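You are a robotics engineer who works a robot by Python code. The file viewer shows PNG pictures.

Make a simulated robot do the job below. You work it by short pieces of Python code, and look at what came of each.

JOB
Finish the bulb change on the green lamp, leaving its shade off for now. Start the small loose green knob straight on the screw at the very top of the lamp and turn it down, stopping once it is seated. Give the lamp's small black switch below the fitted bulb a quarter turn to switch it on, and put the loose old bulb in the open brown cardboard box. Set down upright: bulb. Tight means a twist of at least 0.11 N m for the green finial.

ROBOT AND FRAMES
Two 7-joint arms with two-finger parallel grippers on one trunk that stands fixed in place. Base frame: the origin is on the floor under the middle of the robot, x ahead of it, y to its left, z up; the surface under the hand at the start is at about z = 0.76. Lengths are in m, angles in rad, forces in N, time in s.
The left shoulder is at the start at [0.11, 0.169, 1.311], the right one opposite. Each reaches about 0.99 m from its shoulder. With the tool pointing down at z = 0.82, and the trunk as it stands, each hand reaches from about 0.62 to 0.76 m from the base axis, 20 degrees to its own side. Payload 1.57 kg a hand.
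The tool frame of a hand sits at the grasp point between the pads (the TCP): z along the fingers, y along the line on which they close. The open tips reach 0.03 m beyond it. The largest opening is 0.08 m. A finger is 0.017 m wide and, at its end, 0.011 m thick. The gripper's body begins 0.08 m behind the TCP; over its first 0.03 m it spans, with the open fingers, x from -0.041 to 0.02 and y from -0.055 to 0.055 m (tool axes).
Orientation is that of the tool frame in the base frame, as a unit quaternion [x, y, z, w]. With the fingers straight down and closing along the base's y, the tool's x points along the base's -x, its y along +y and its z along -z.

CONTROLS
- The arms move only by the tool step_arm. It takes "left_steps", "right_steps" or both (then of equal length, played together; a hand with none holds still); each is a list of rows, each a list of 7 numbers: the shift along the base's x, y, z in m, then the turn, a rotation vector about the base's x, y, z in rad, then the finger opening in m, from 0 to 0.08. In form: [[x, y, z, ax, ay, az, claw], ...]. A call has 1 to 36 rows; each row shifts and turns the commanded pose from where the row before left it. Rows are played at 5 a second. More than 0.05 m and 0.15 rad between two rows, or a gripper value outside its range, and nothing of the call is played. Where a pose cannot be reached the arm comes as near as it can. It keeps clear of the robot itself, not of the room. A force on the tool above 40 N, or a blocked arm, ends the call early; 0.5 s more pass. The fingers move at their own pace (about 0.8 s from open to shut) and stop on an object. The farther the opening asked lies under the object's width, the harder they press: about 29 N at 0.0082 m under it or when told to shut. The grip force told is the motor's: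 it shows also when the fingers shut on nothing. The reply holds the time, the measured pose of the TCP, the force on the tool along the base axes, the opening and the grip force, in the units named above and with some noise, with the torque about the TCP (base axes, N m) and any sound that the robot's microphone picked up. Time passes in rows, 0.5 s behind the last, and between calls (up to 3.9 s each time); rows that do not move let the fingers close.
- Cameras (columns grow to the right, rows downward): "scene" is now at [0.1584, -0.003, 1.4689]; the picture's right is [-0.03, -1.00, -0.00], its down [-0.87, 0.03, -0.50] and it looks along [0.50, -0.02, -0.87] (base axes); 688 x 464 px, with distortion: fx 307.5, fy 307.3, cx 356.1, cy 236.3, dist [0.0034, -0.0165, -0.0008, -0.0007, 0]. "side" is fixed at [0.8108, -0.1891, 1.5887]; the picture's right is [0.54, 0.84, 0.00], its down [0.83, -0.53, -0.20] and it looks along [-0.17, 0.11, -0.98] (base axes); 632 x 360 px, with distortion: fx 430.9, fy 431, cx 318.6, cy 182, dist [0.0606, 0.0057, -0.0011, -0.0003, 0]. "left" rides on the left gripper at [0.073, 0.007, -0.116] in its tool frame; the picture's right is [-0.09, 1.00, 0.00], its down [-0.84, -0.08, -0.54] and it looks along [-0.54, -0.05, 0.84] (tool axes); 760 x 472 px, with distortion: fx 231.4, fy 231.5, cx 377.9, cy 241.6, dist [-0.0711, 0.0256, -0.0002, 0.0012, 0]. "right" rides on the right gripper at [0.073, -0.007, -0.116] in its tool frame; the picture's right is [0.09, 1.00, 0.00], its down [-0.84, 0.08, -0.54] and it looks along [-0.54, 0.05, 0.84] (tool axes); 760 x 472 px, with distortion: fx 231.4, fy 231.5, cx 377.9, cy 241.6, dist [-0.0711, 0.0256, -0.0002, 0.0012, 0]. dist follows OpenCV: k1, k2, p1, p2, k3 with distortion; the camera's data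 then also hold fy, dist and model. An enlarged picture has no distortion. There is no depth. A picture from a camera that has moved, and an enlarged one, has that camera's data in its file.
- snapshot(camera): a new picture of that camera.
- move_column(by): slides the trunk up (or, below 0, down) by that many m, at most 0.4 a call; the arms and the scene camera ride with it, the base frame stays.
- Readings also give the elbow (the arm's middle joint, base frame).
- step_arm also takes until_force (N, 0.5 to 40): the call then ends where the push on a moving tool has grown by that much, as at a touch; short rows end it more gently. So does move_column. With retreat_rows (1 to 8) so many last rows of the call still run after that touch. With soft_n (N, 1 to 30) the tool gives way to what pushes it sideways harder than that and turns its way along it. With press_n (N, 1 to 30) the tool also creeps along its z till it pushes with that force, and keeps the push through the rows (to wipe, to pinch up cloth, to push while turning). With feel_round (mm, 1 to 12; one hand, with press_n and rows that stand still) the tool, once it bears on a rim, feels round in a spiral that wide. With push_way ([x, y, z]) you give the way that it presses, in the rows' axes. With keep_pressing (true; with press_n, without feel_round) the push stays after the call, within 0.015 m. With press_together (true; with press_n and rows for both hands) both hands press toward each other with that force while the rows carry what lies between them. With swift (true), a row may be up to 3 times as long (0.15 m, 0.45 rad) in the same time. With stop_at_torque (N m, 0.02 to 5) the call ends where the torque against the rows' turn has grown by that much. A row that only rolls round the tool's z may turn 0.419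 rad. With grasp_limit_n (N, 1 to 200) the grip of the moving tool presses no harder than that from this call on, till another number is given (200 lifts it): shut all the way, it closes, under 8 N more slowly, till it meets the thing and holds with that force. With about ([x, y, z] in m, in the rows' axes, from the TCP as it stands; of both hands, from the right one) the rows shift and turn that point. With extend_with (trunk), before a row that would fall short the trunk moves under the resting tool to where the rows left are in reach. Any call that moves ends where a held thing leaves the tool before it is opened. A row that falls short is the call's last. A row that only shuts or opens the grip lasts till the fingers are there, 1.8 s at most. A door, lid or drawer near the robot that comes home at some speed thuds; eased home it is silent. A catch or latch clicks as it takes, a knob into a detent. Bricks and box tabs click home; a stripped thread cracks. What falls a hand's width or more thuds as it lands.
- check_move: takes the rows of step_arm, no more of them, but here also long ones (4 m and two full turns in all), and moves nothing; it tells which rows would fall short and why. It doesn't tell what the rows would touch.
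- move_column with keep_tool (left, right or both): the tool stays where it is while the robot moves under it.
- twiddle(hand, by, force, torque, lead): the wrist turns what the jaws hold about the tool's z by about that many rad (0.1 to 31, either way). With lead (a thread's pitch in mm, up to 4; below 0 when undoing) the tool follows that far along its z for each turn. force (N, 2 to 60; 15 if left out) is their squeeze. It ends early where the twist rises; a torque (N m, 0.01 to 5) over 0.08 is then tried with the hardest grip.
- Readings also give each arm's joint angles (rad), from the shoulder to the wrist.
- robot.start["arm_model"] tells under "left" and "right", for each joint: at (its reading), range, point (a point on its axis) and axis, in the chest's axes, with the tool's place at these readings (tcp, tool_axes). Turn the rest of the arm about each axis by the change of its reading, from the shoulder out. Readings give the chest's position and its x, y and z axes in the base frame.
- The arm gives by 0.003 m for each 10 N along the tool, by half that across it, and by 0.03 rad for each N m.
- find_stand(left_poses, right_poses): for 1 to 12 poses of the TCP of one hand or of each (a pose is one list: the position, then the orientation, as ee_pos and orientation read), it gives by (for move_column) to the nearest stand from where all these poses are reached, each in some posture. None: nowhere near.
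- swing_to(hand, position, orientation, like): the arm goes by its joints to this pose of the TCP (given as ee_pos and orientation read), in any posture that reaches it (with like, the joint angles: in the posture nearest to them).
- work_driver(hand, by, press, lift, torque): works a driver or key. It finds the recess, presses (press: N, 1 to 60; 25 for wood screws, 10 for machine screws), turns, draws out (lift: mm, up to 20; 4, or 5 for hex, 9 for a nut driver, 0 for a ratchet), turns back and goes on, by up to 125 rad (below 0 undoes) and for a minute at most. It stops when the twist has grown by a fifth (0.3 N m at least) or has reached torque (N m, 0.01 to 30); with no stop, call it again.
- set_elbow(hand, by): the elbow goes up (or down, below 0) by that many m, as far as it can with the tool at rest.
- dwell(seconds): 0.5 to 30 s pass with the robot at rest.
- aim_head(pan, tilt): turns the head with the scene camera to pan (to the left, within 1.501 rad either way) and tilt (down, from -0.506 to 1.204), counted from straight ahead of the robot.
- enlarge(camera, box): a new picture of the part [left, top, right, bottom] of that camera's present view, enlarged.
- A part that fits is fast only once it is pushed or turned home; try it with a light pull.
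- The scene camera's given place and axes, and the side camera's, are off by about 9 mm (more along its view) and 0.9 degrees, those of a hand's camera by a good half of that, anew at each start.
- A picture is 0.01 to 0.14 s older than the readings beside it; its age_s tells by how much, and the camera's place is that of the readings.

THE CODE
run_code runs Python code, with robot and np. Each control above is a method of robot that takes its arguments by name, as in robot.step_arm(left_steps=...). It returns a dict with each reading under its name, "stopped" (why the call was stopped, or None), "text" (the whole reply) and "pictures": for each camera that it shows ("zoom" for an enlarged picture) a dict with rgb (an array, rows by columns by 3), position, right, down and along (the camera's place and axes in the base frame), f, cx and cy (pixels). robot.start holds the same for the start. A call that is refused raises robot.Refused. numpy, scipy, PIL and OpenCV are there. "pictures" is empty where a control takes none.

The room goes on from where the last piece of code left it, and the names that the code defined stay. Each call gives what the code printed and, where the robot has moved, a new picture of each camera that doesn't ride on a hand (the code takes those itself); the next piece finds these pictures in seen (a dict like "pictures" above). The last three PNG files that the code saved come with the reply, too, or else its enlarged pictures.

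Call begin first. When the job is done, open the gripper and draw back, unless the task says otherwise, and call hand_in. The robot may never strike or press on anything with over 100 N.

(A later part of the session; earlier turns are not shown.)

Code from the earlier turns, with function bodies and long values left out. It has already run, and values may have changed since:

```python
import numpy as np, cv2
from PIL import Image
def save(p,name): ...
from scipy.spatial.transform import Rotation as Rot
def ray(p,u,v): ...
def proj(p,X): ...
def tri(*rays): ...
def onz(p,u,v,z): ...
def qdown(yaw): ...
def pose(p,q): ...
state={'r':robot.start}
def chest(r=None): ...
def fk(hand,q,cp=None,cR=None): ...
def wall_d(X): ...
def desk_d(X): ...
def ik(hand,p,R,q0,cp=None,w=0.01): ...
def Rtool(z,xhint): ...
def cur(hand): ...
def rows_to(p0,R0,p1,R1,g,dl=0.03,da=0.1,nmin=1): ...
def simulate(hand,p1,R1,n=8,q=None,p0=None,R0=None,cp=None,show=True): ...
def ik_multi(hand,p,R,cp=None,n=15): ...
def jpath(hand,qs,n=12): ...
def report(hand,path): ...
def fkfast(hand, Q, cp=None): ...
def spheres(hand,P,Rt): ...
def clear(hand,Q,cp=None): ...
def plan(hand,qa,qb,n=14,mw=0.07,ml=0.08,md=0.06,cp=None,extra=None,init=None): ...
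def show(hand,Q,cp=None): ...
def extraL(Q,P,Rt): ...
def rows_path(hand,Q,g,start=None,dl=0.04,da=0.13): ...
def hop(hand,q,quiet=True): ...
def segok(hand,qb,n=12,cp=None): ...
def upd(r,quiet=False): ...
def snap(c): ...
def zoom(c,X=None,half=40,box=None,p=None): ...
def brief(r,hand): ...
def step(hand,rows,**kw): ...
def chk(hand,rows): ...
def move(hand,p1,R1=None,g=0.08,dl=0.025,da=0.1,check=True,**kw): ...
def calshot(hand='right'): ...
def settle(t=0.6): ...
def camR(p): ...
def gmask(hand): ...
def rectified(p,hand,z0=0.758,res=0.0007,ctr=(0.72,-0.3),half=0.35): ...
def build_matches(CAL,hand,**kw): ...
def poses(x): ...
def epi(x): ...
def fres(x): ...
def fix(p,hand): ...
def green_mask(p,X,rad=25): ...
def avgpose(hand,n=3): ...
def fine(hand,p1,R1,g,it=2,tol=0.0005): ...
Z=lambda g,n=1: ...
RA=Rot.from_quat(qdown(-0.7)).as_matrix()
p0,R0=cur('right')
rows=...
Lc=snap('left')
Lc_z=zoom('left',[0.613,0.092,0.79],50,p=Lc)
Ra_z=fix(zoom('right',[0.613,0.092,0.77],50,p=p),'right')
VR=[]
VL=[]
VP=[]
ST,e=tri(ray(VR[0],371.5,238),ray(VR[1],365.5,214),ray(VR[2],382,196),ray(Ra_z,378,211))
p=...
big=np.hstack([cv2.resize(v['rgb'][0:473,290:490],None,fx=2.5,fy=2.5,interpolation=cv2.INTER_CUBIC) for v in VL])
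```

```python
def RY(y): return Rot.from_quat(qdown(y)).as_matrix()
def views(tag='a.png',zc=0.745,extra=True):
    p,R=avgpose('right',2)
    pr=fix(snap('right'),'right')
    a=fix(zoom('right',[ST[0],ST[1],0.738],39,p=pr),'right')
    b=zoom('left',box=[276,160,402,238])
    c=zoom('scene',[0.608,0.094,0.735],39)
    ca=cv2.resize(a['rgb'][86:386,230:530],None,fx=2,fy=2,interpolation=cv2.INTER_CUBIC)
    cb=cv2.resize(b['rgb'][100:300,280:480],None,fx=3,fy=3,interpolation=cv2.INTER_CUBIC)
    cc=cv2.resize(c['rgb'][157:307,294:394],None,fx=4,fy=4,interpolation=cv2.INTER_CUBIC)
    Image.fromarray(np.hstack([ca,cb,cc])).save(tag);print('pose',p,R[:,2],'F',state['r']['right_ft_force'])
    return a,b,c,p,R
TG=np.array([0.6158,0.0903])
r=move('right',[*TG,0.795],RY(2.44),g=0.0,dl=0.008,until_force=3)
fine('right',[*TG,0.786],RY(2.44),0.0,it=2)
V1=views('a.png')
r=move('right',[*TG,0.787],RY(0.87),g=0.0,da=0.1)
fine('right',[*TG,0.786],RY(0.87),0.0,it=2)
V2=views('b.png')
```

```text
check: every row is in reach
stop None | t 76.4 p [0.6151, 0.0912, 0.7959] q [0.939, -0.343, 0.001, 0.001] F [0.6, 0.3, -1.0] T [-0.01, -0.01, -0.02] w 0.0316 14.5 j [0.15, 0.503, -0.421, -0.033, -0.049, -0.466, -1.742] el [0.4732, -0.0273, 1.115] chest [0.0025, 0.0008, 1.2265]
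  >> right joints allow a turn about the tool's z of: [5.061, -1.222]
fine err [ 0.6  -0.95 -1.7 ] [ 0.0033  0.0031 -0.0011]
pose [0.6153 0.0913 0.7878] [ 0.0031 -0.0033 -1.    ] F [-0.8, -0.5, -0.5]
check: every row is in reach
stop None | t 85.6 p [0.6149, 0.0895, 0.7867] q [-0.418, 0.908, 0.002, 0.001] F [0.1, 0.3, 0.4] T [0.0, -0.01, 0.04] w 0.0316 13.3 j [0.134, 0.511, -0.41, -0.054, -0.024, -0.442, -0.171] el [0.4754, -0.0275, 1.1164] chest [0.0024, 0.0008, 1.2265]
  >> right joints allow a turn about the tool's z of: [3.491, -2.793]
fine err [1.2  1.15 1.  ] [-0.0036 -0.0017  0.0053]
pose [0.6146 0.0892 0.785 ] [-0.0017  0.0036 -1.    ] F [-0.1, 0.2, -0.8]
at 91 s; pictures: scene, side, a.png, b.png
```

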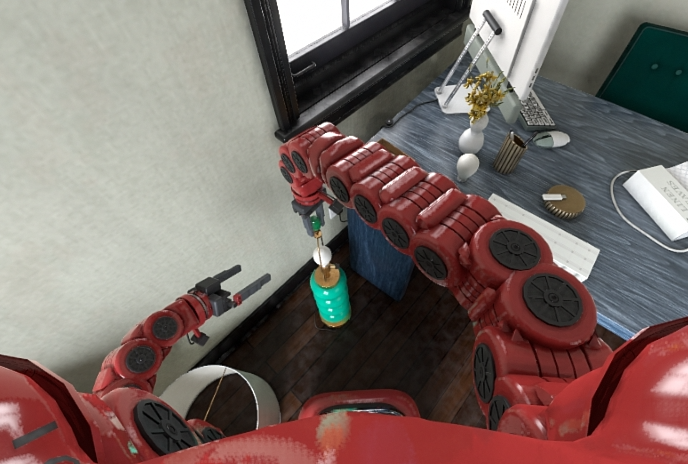

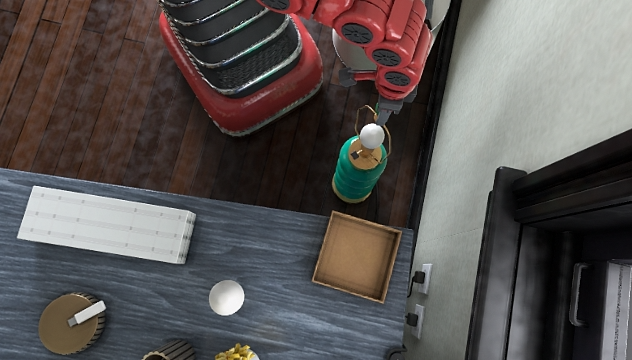

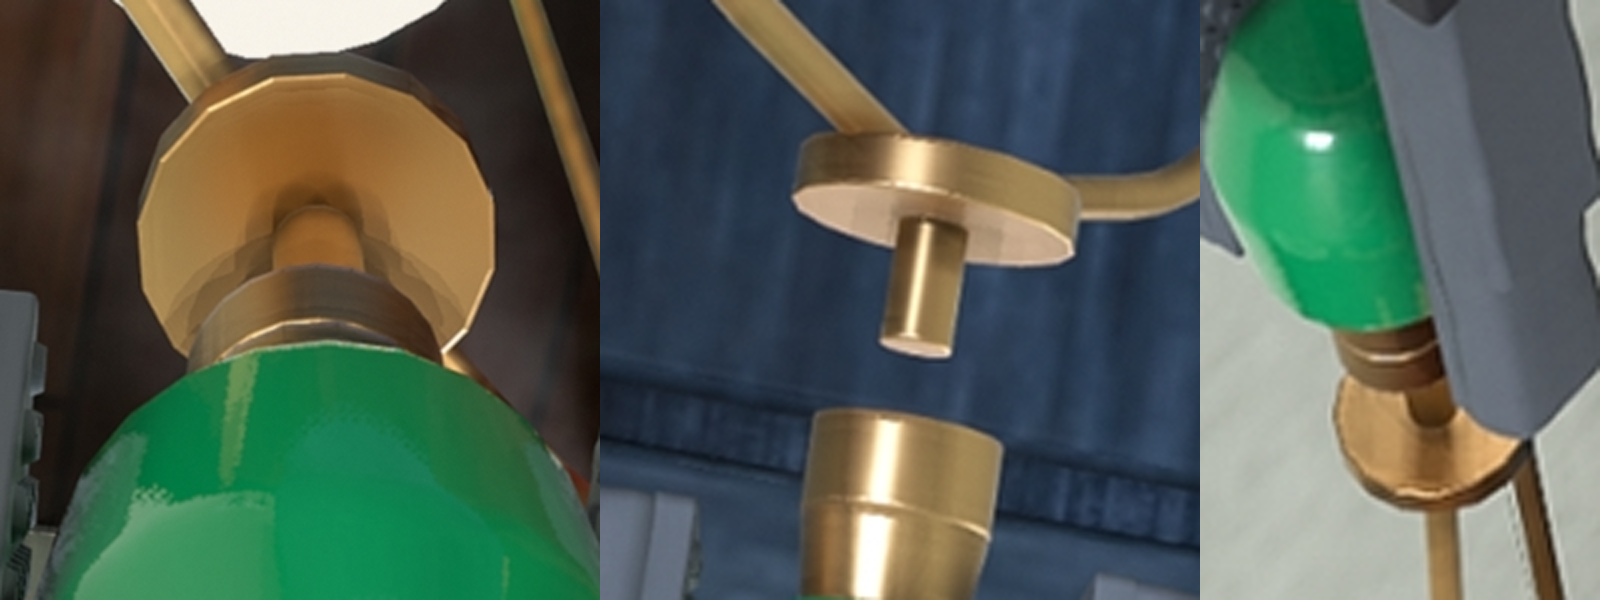

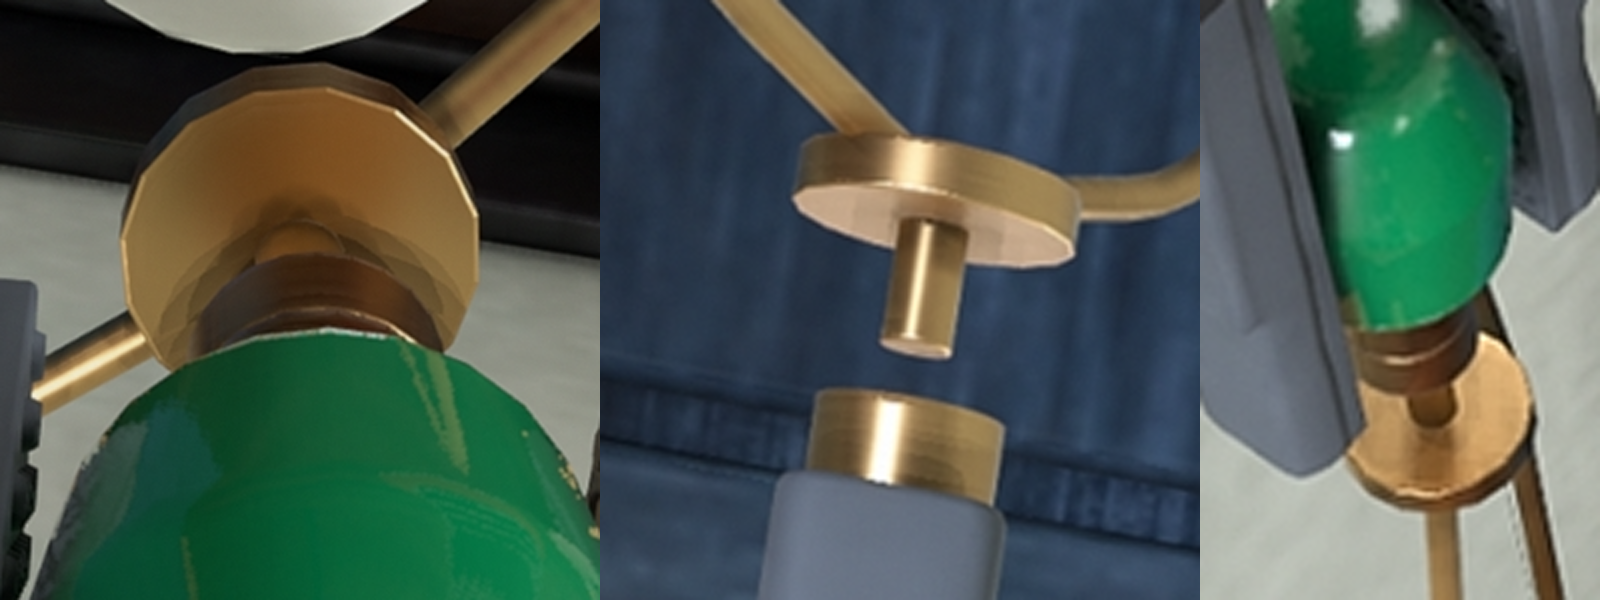

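```python
rows=[[0.0005,-0.0004,0,0,0,0,0.0]]+[[0,0,-0.0007,0,0,0,0.0]]*5
r=step('right',rows,until_force=2.5)
V3=views('a.png')
```

```text
stop None | t 92.5 p [0.6164, 0.0894, 0.7815] q [-0.419, 0.908, 0.002, 0.0] F [-0.2, 0.0, -0.3] T [-0.01, 0.0, -0.01] w 0.0316 13.9 j [0.117, 0.506, -0.398, -0.052, -0.035, -0.442, -0.18] el [0.4746, -0.0266, 1.1165] chest [0.0025, 0.0008, 1.2265]
  >> right joints allow a turn about the tool's z of: [3.491, -2.793]
pose [0.6164 0.0892 0.7814] [-0.0017  0.0036 -1.    ] F [-0.8, -0.2, -1.4]
at 94 s; pictures: scene, side, a.png
```

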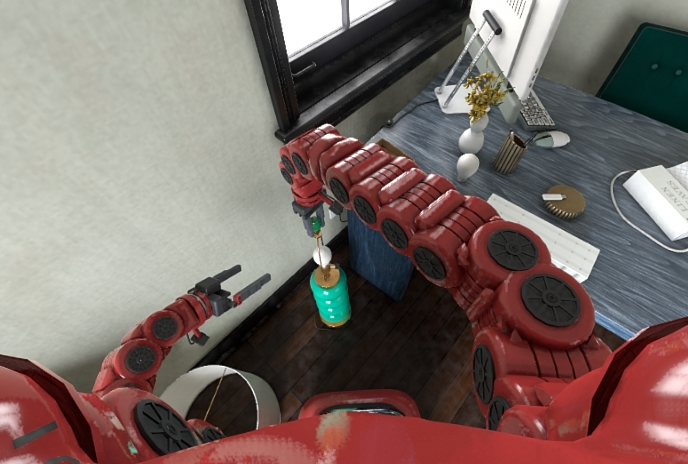

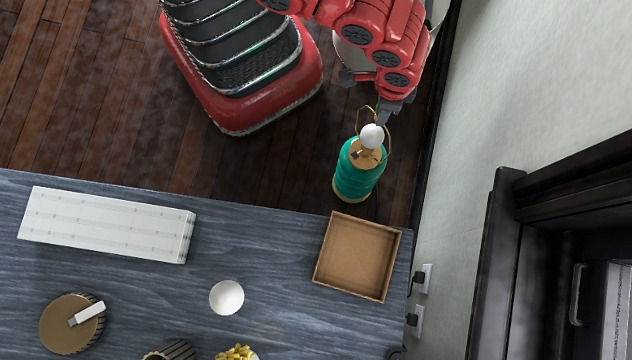

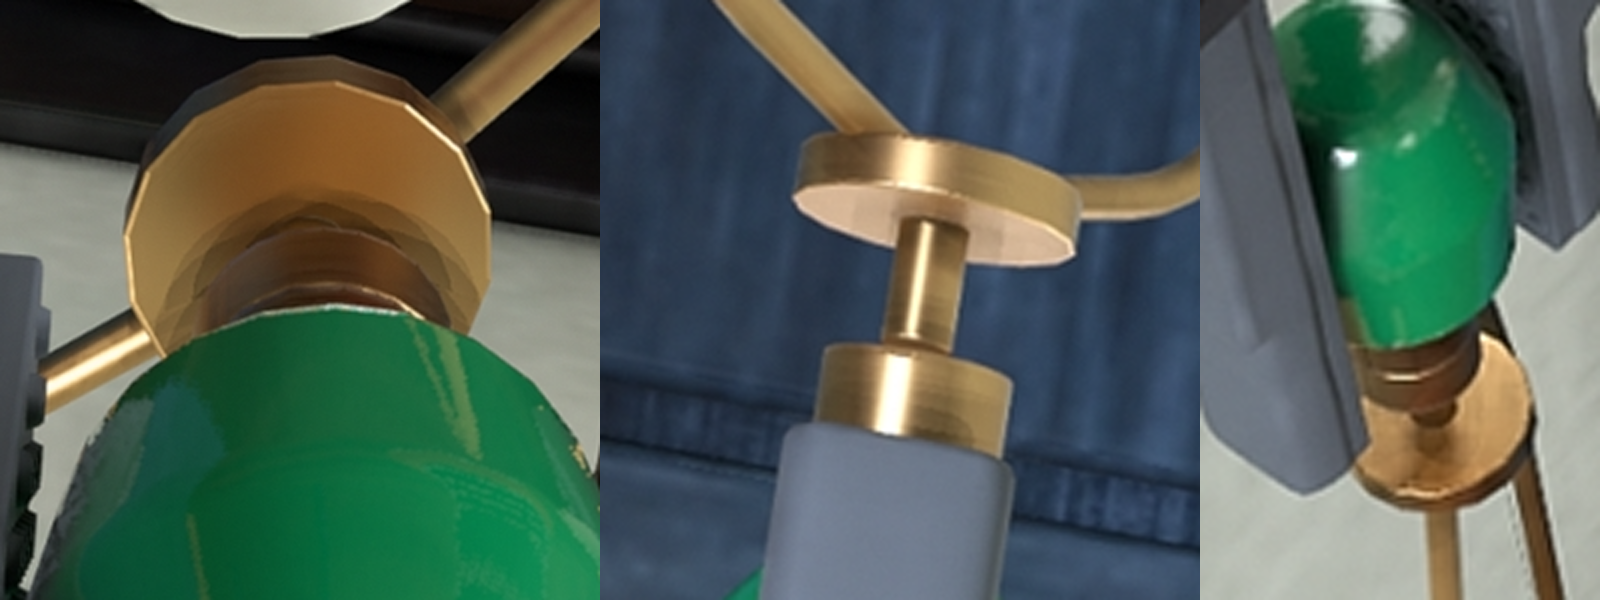

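```python
r=step('right',[[0.0002,-0.0007,0,0,0,0,0.0]]+Z(0.0,2))
V4=views('a.png')
r=step('right',[[0,0,-0.0005,0,0,0,0.0]]*12,until_force=2.5)
V5=views('b.png')
```

```text
stop None | t 94.2 p [0.6154, 0.0868, 0.7811] q [-0.419, 0.908, 0.003, -0.001] F [0.2, -0.3, 0.1] T [0.0, 0.0, -0.03] w 0.0316 14.1 j [0.124, 0.506, -0.4, -0.054, -0.033, -0.44, -0.18] el [0.477, -0.0276, 1.1137] chest [0.0025, 0.0007, 1.2265]
  >> right joints allow a turn about the tool's z of: [3.491, -2.793]
pose [0.6154 0.087  0.7812] [-0.0017  0.0036 -1.    ] F [-0.6, 1.2, 0.0]
stop stopped in row 12 (right hand): the force on the tool changed by as much as was asked; the commanded pose now lies on the row's line, as far along as the tool got | t 98.5 p [0.6161, 0.088, 0.7763] q [-0.419, 0.908, 0.002, 0.0] F [-0.7, 0.4, 0.9] T [-0.05, -0.01, -0.03] w 0.0316 13.2 j [0.108, 0.503, -0.391, -0.052, -0.044, -0.436, -0.182] el [0.4748, -0.0242, 1.1102] chest [0.0023, 0.0008, 1.2265]
  >> right joints allow a turn about the tool's z of: [3.491, -2.793]
  >> stopped in row 12 (right hand): the force on the tool changed by as much as was asked; the commanded pose now lies on the row's line, as far along as the tool got
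pose [0.6161 0.088  0.7763] [-0.0017  0.0036 -1.    ] F [-0.6, -1.3, -2.4]
at 99 s; pictures: scene, side, a.png, b.png
```

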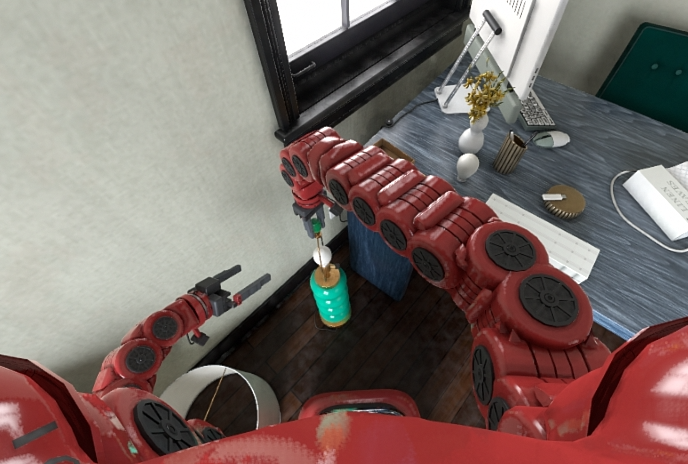

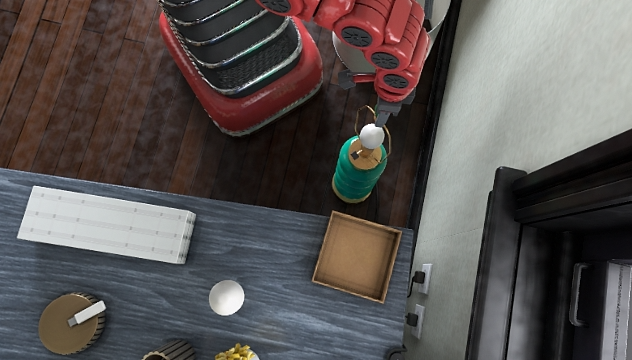

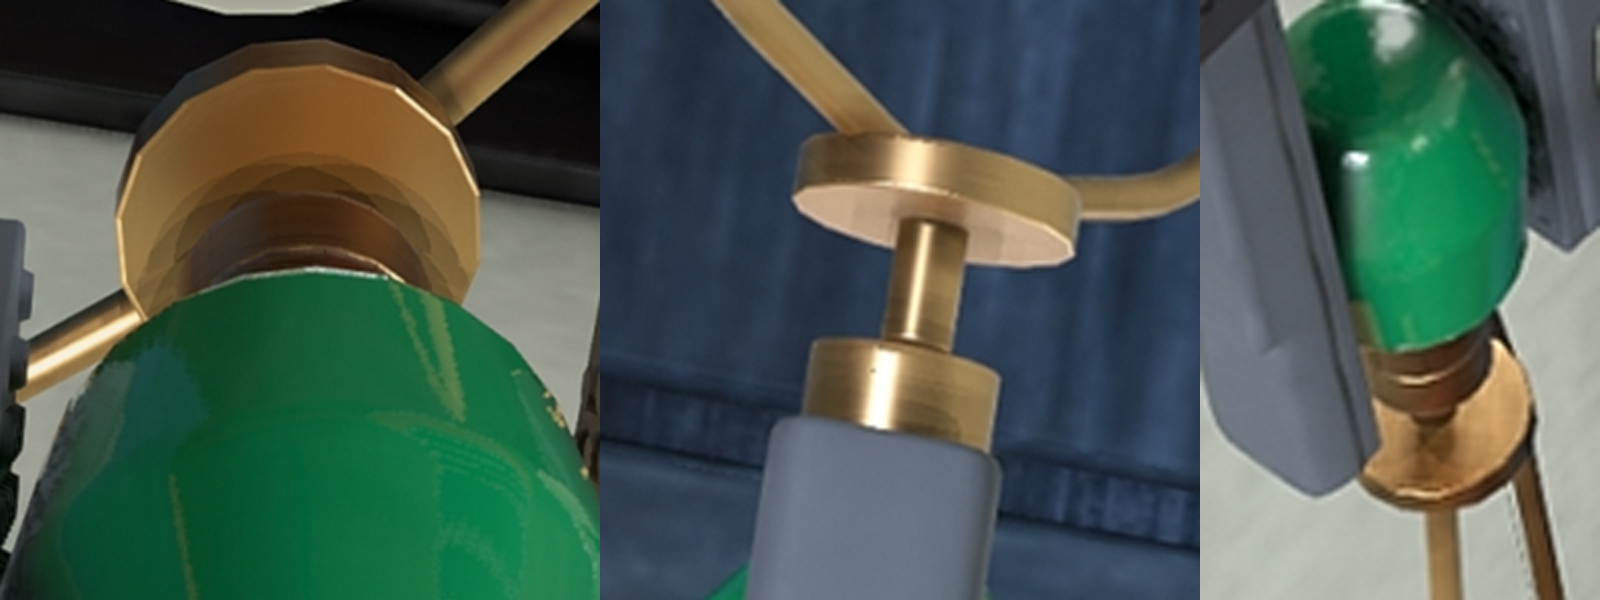

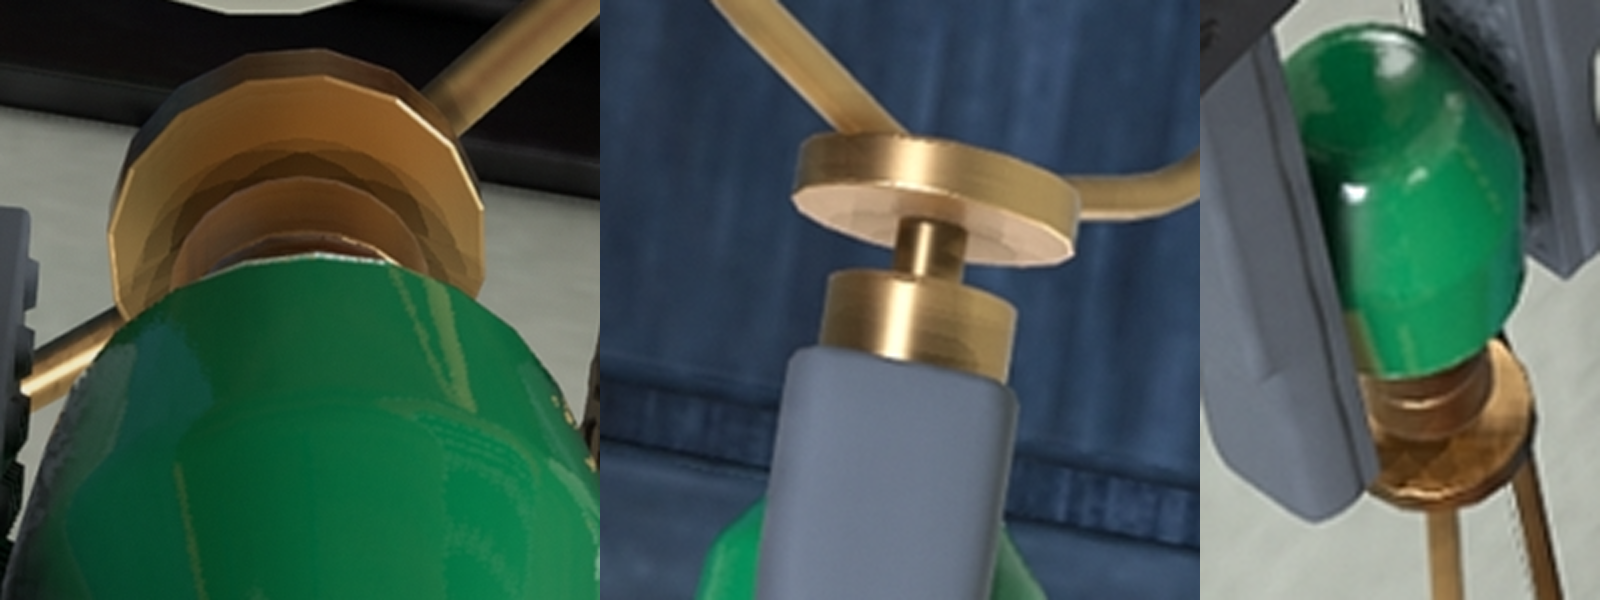

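```python
def ecc(e=0.0009):
    p,R=cur('right');return [float(x) for x in -R[:,0]*e]
r=step('right',[[0,0,0,0,0,-0.1,0.0]]*16,press_n=3,stop_at_torque=0.1,about=ecc())
print(r['text'][-600:])
V6=views('a.png')
```

```text
stop None | t 103.2 p [0.615, 0.0896, 0.7751] q [0.359, 0.933, 0.0, 0.002] F [-1.0, -2.3, 2.8] T [0.02, -0.02, 0.02] w 0.0315 13.6 j [-0.133, 0.572, -0.255, -0.161, 0.075, -0.351, 1.33] el [0.4823, 0.003, 1.1443] chest [0.0021, 0.0005, 1.2265]
  >> right joints allow a turn about the tool's z of: [1.92, -4.363]
0.094, 0.3356, 0.9133]
right_ee_pos: [0.615, 0.0896, 0.7751]
right_orientation: [0.359, 0.933, 0.0, 0.002]
right_ft_force: [-1.0, -2.3, 2.8]
right_torque: [0.02, -0.02, 0.02]
right_grip_width: 0.0315
right_finger_force: 13.6
right_joint angles: [-0.133, 0.572, -0.255, -0.161, 0.075, -0.351, 1.33]
right_elbow: [0.4823, 0.003, 1.1443]
right joints allow a turn about the tool's z of: [1.92, -4.363]
trunk travel left (down, up): [-0.626, 0.264]
chest position: [0.0021, 0.0005, 1.2265]
chest axes: [[1.0, -0.0001, -0.002], [0.0001, 1.0, -0.0007], [0.002, 0.0007, 1.0]]
head pan, tilt: [-0.035, 1.044]
pose [0.615  0.0896 0.7751] [ 0.0037 -0.0014 -1.    ] F [0.0, -2.9, 2.6]
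at 104 s; pictures: scene, side, a.png
```

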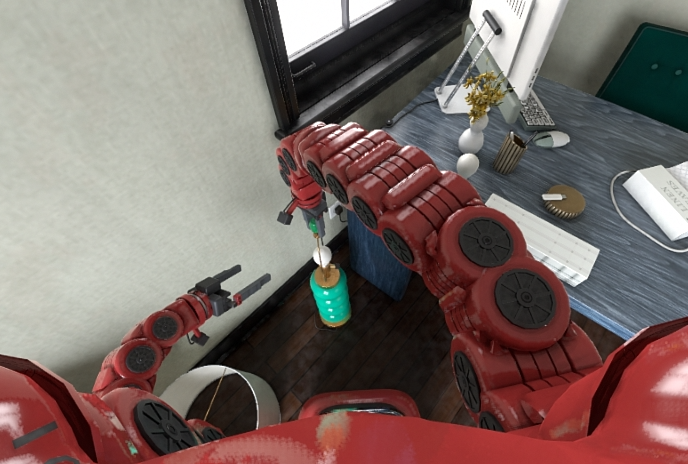

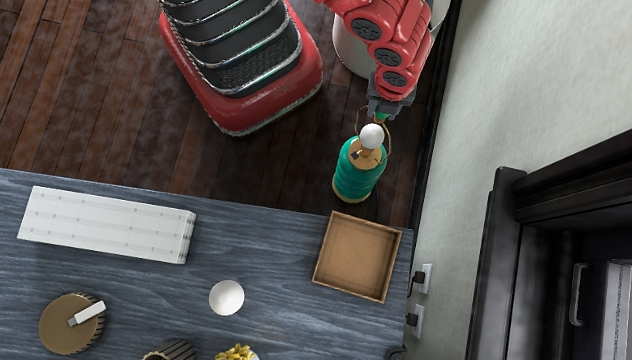

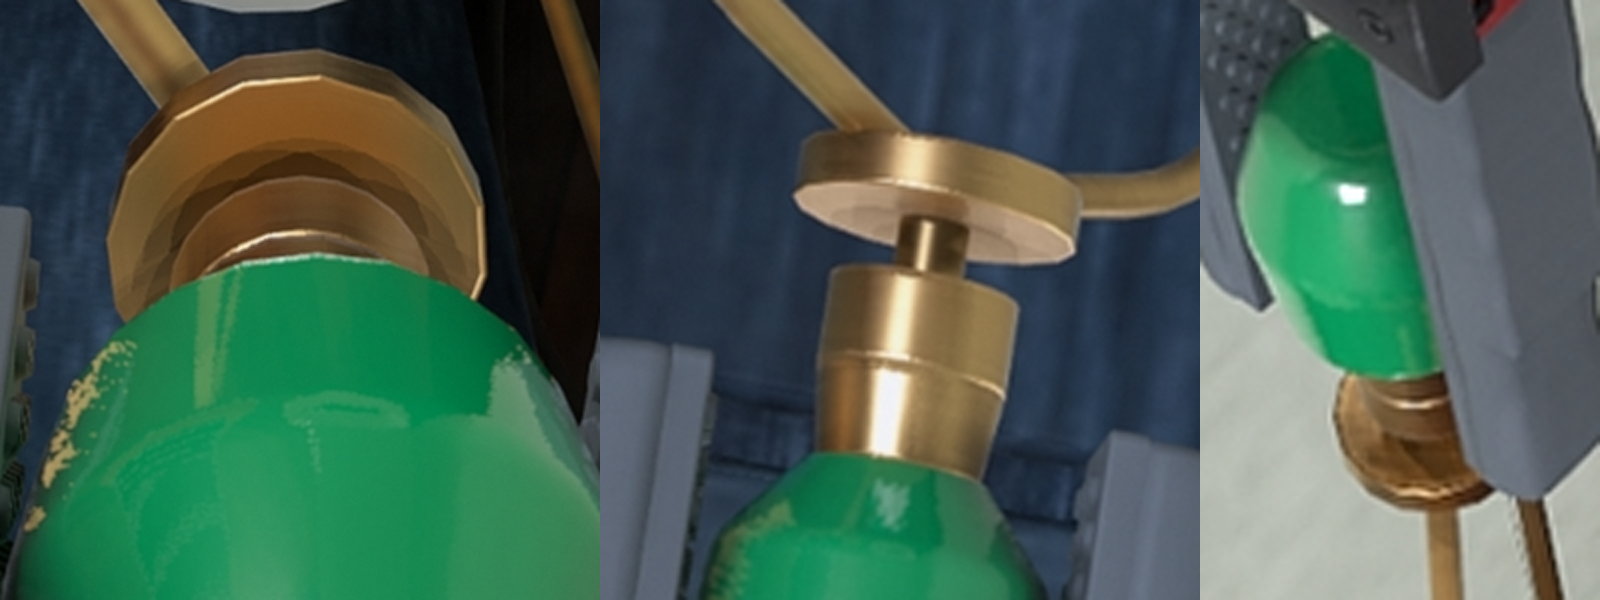

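```python
r=step('right',[[0,-0.0004,0,0,0,-0.1,0.0]]+[[0,0,0,0,0,-0.1,0.0]]*14,press_n=3,stop_at_torque=0.1,about=ecc(0.0005))
V7=views('a.png')
```

```text
stop None | t 107.9 p [0.6167, 0.0906, 0.7749] q [0.899, 0.438, -0.001, 0.001] F [2.7, -0.6, 1.1] T [0.02, -0.08, -0.02] w 0.0315 13.3 j [-0.456, 0.59, -0.016, -0.201, 0.003, -0.323, 2.719] el [0.4855, 0.0247, 1.1569] chest [0.0028, 0.0011, 1.2264]
  >> right joints allow a turn about the tool's z of: [0.349, -5.76]
pose [0.6166 0.0906 0.7749] [-0.0009 -0.0027 -1.    ] F [3.3, 0.3, 0.2]
at 109 s; pictures: scene, side, a.png
```

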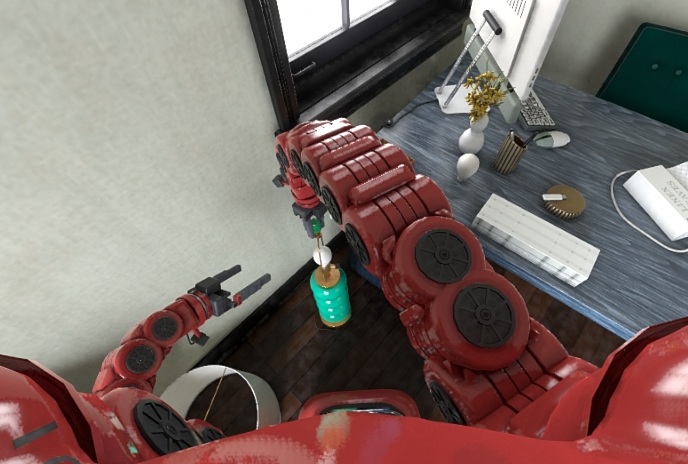

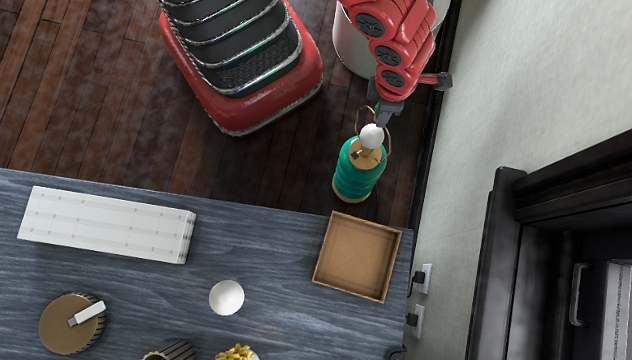

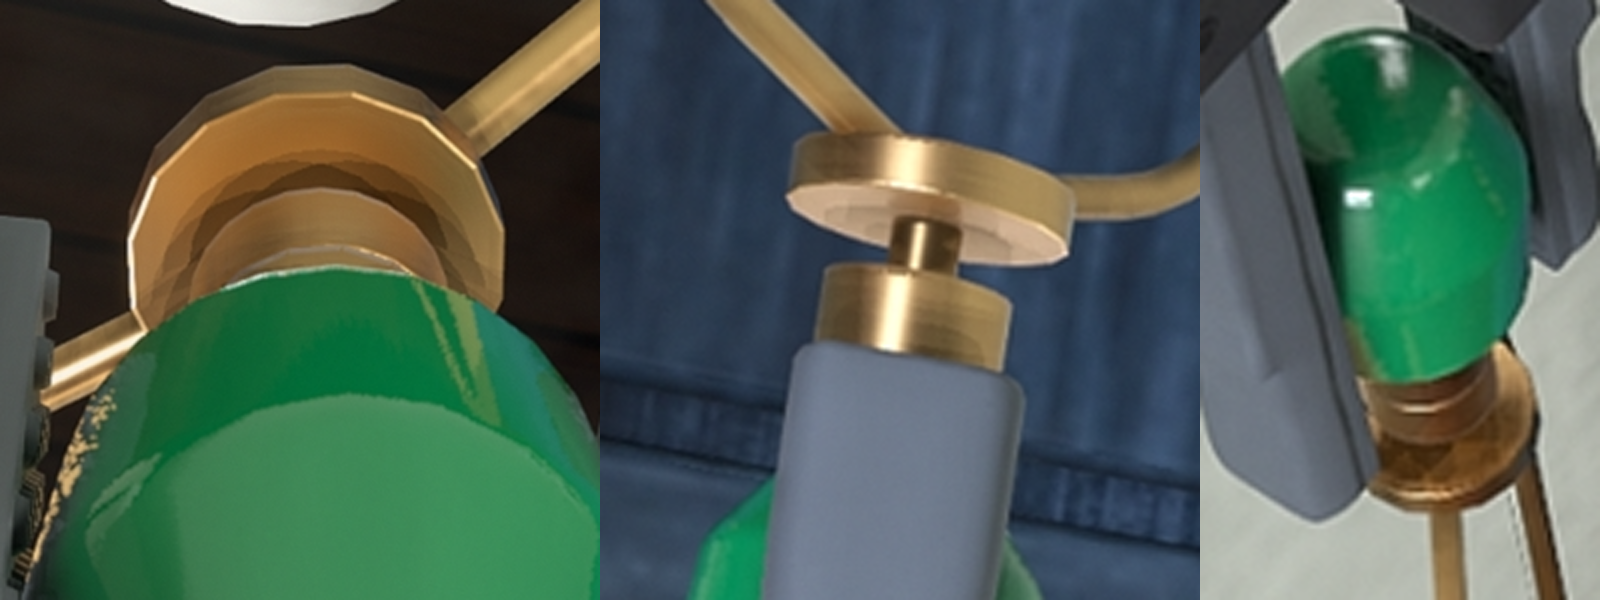

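```python
r=step('right',[[0.0007,0,0,0,0,0,0.0]]+Z(0.0,3))
r=step('right',Z(0.034)+Z(0.040)+Z(0.046,3))
V8=views('a.png')
save(zoom('left',[0.614,0.092,0.765],42),'b.png')
```

```text
stop None | t 109.8 p [0.6167, 0.0906, 0.7749] q [0.899, 0.437, -0.001, 0.001] F [1.9, 0.6, 2.9] T [-0.03, 0.03, 0.0] w 0.0315 13.9 j [-0.456, 0.588, -0.014, -0.197, 0.003, -0.325, 2.719] el [0.4849, 0.0235, 1.1567] chest [0.0023, 0.001, 1.2265]
  >> right joints allow a turn about the tool's z of: [0.349, -5.76]
stop None | t 111.8 p [0.6167, 0.0906, 0.7747] q [0.899, 0.438, -0.004, 0.001] F [0.8, -0.4, 0.1] T [0.01, 0.01, 0.0] w 0.0466 0.0 j [-0.456, 0.586, -0.014, -0.194, 0.002, -0.328, 2.719] el [0.4849, 0.0235, 1.1567] chest [0.0025, 0.001, 1.2265]
  >> right joints allow a turn about the tool's z of: [0.349, -5.76]
pose [0.6167 0.0906 0.7747] [-0.0059 -0.0062 -1.    ] F [0.5, 0.7, 0.5]
at 113 s; pictures: scene, side, a.png, b.png
```

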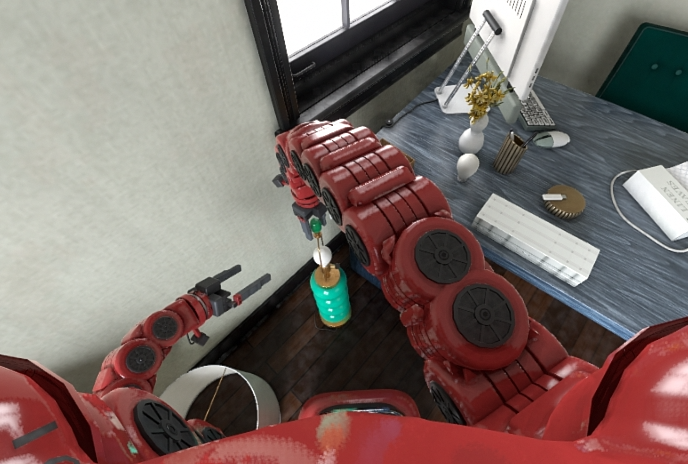

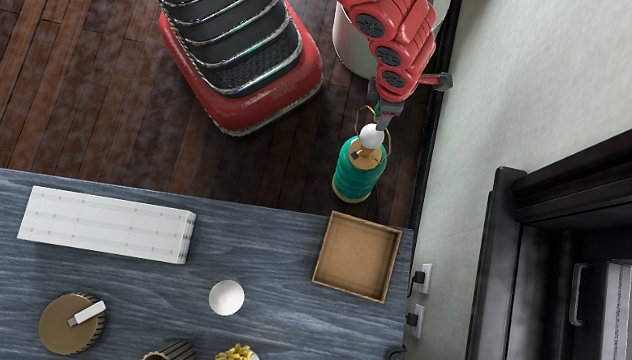

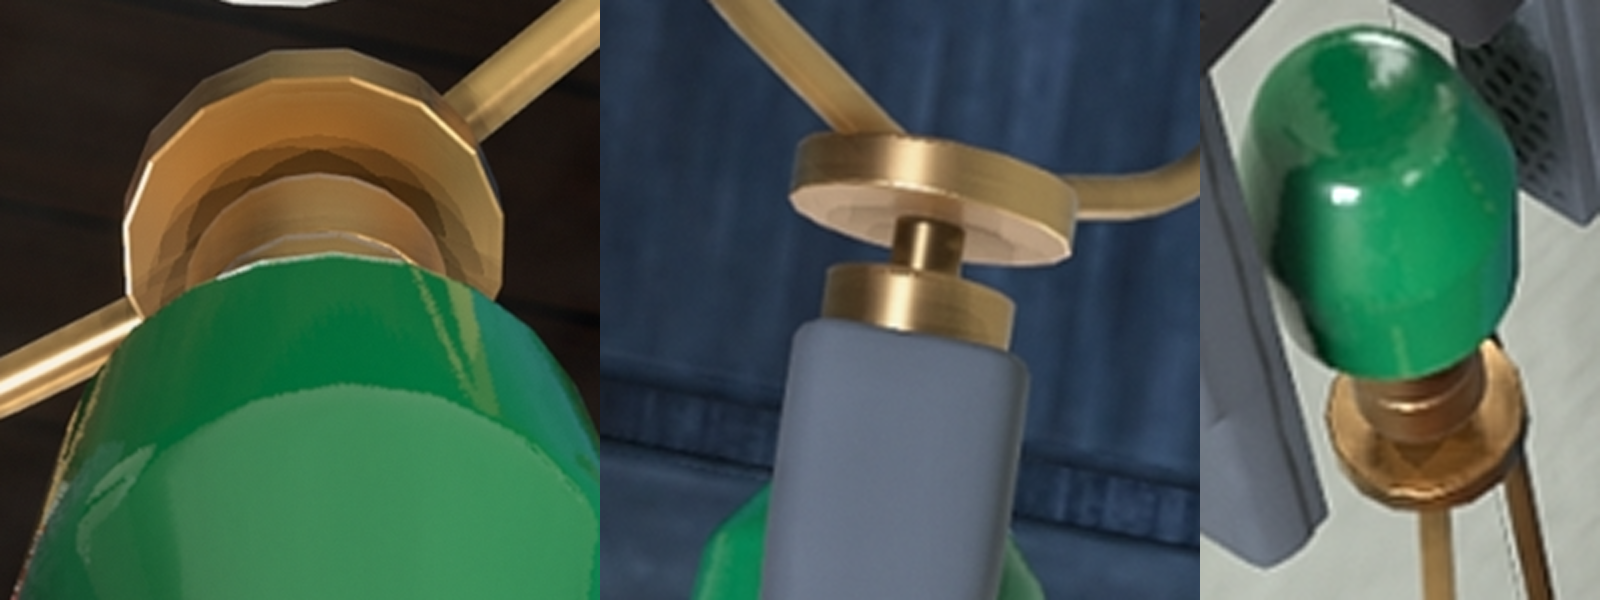

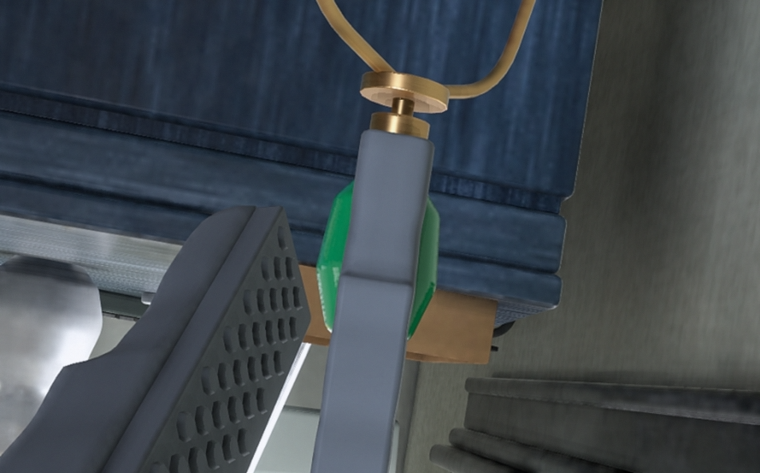

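```python
rows=[[-0.0007,-0.0008,0,0,0,0,0.054]]+[[0,0,0,0,0,0.155,0.054]]*20
r=step('right',rows)
def views2(tag='a.png'):
    p,R=avgpose('right',2)
    a=fix(zoom('right',box=[288,170,488,294]),'right')
    b=zoom('left',box=[266,165,402,249])
    im=a['rgb'].copy()
    for dz in [-0.02,0,0.04]:
        u,v=proj(a,p+R[:,2]*dz);cv2.drawMarker(im,(int(u),int(v)),(255,0,0),cv2.MARKER_CROSS,14,1)
    h=min(im.shape[0],b['rgb'].shape[0])
    Image.fromarray(np.hstack([cv2.resize(im[:h,180:580],None,fx=2,fy=2,interpolation=cv2.INTER_CUBIC),cv2.resize(b['rgb'][:h,220:560],None,fx=2,fy=2,interpolation=cv2.INTER_CUBIC)])).save(tag)
    print('pose',p,R[:,2],'F',state['r']['right_ft_force']);return a,b,p,R
W1=views2('a.png')
```

```text
stop None | t 117.5 p [0.6165, 0.0892, 0.7738] q [-0.42, 0.907, 0.0, -0.001] F [0.6, -0.4, -0.8] T [-0.01, 0.0, 0.04] w 0.0544 0.0 j [0.087, 0.503, -0.379, -0.056, -0.044, -0.435, -0.187] el [0.4764, -0.0216, 1.1089] chest [0.0025, 0.0008, 1.2265]
  >> right joints allow a turn about the tool's z of: [3.491, -2.793]
pose [0.6164 0.0893 0.7737] [-0.0018 -0.0008 -1.    ] F [0.2, -0.6, -0.3]
at 119 s; pictures: scene, side, a.png
```

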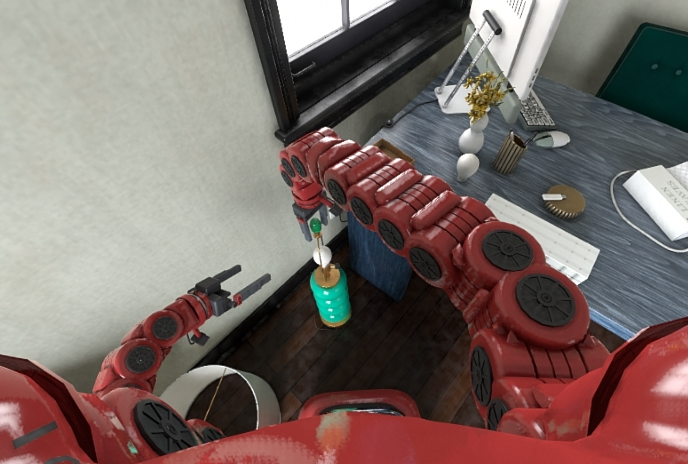

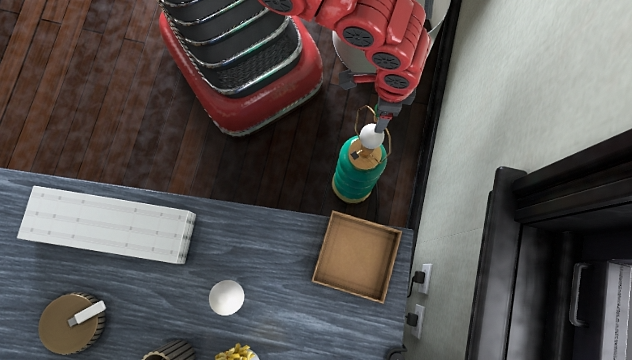

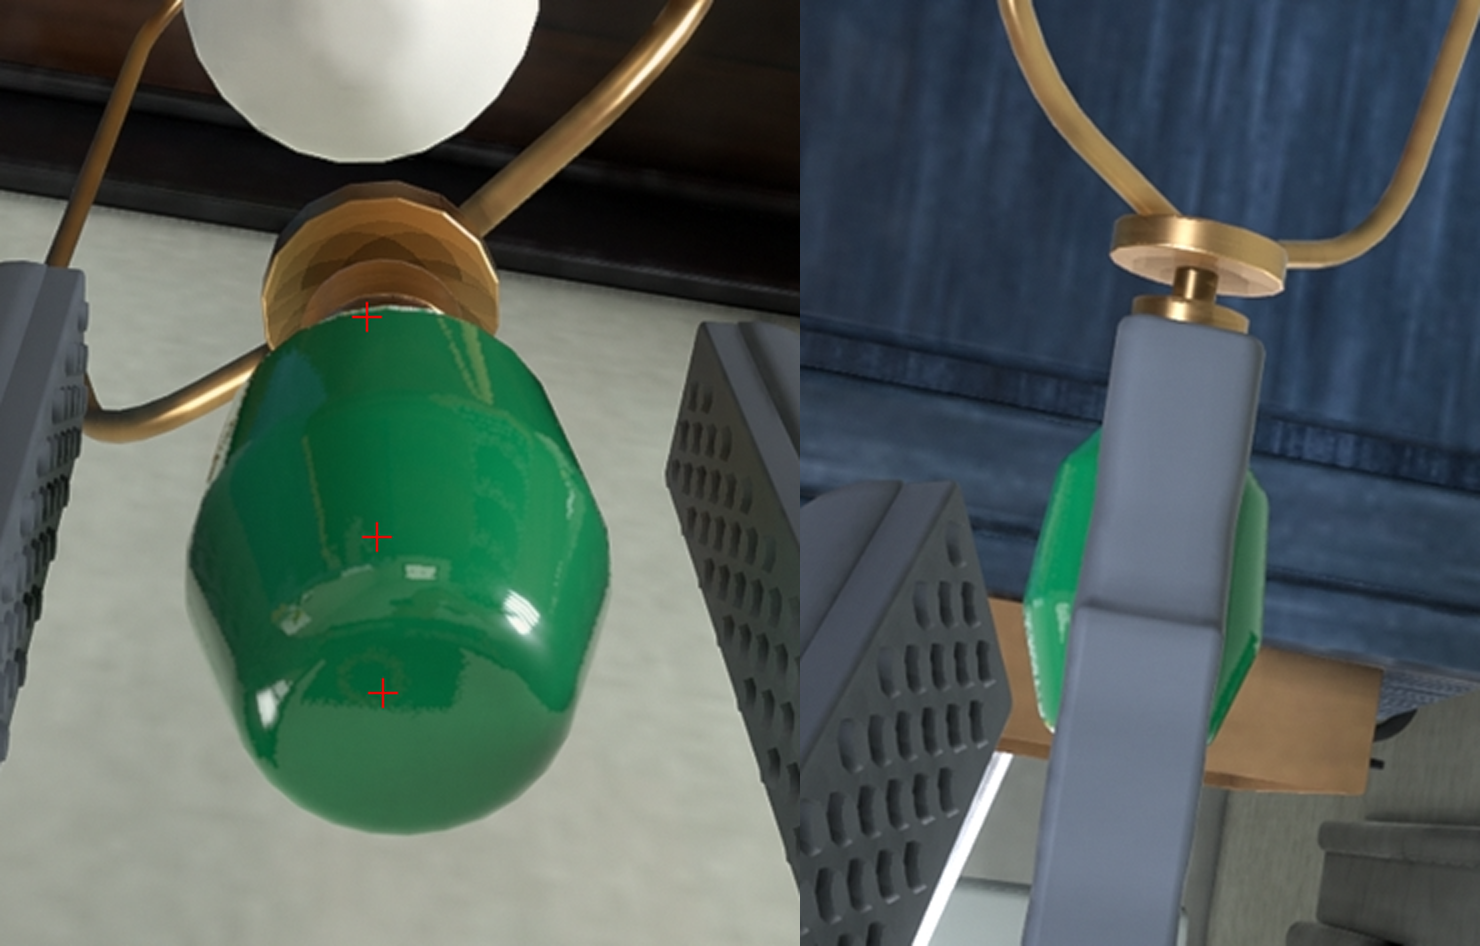

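```python
r=step('right',[[-0.001,-0.0002,0.0007,0,0,0,0.044]]+Z(0.040,2))
r=robot.twiddle(hand='right',by=6.28,force=12,lead=1.0);upd(r,True);brief(r,'right')
V9=views('a.png')
```

```text
stop None | t 119.9 p [0.6159, 0.0889, 0.7751] q [-0.419, 0.908, 0.001, 0.0] F [0.0, -0.4, -0.3] T [0.01, 0.0, 0.01] w 0.0401 0.0 j [0.096, 0.504, -0.382, -0.056, -0.038, -0.435, -0.185] el [0.4763, -0.0214, 1.1117] chest [0.0025, 0.0008, 1.2265]
  >> right joints allow a turn about the tool's z of: [3.491, -2.793]
stop None | t 145.2 p [0.6158, 0.0881, 0.7741] q [0.573, 0.819, 0.0, 0.001] F [-0.4, -0.2, -0.2] T [0.01, 0.04, 0.03] w 0.0493 0.1 j [-0.335, 0.588, -0.105, -0.197, 0.045, -0.323, 1.737] el [0.4862, 0.0145, 1.1559] chest [0.0025, 0.001, 1.2265]
  >> fingers rolled: 6.283
  >> strokes: 3
pose [0.6158 0.0881 0.7741] [ 0.0016 -0.0011 -1.    ] F [-1.1, 0.0, 0.6]
at 146 s; pictures: scene, side, a.png
```

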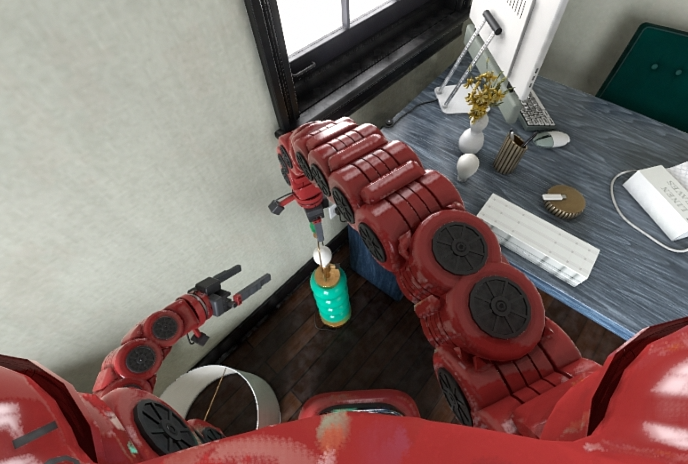

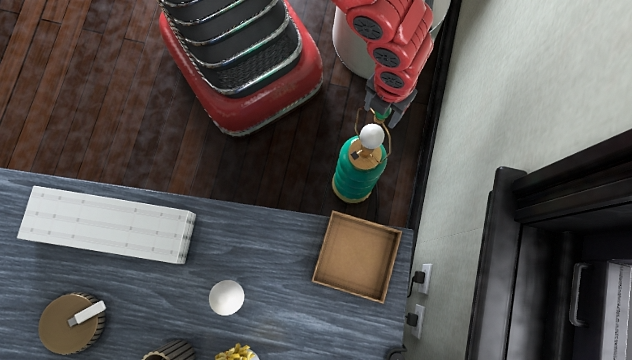

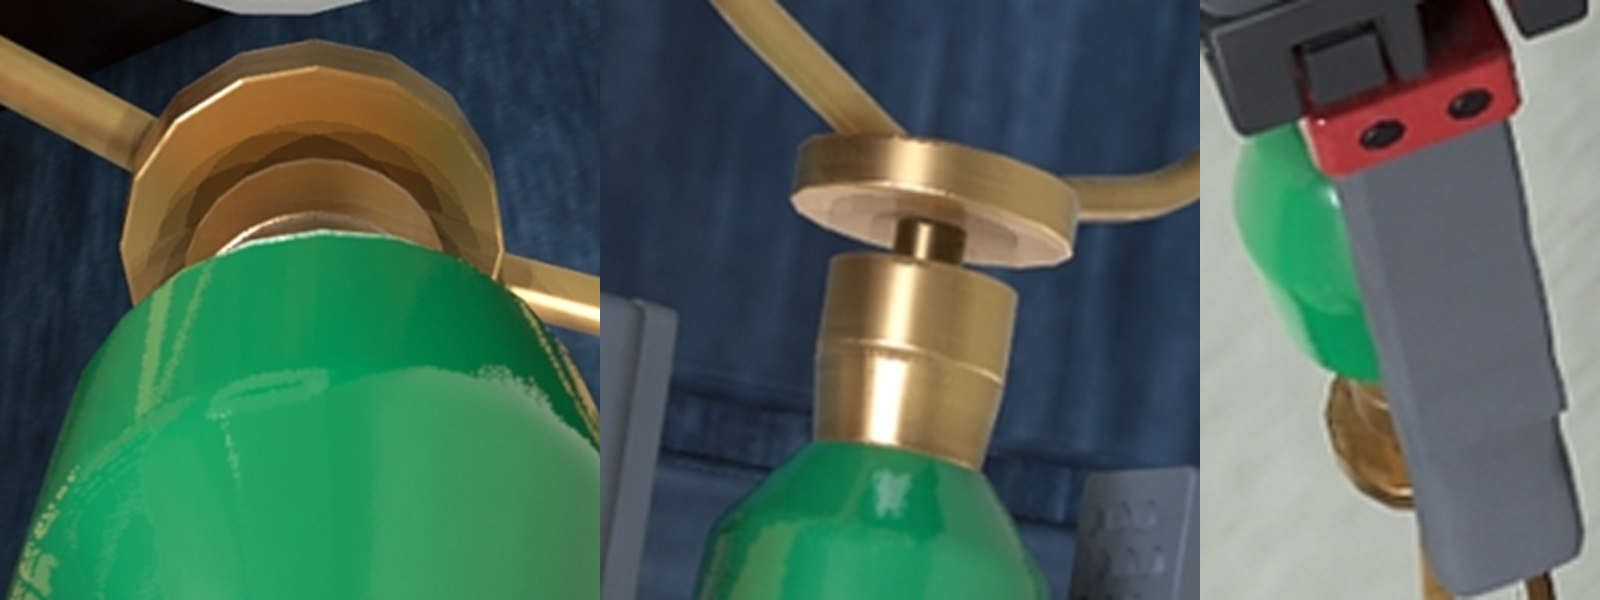

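```python
r=robot.twiddle(hand='right',by=18.8,force=12,lead=1.0);upd(r,True);brief(r,'right')
V10=views('a.png')
```

```text
stop it turns too hard, or the strokes slip, at about 0.60 N m | t 171.7 p [0.616, 0.0886, 0.7744] q [0.303, 0.953, -0.008, 0.001] F [-0.1, -0.2, 0.5] T [0.0, -0.03, -0.03] w 0.0488 0.0 j [-0.232, 0.576, -0.183, -0.171, 0.051, -0.347, 1.183] el [0.4866, 0.0123, 1.1474] chest [0.0025, 0.001, 1.2265]
  >> fingers rolled: 0.419
  >> strokes: 4
  >> stopped: it turns too hard, or the strokes slip, at about 0.60 N m
pose [0.616  0.0886 0.7744] [-0.0032 -0.0168 -0.9999] F [0.6, 0.0, -0.4]
at 173 s; pictures: scene, side, a.png
```

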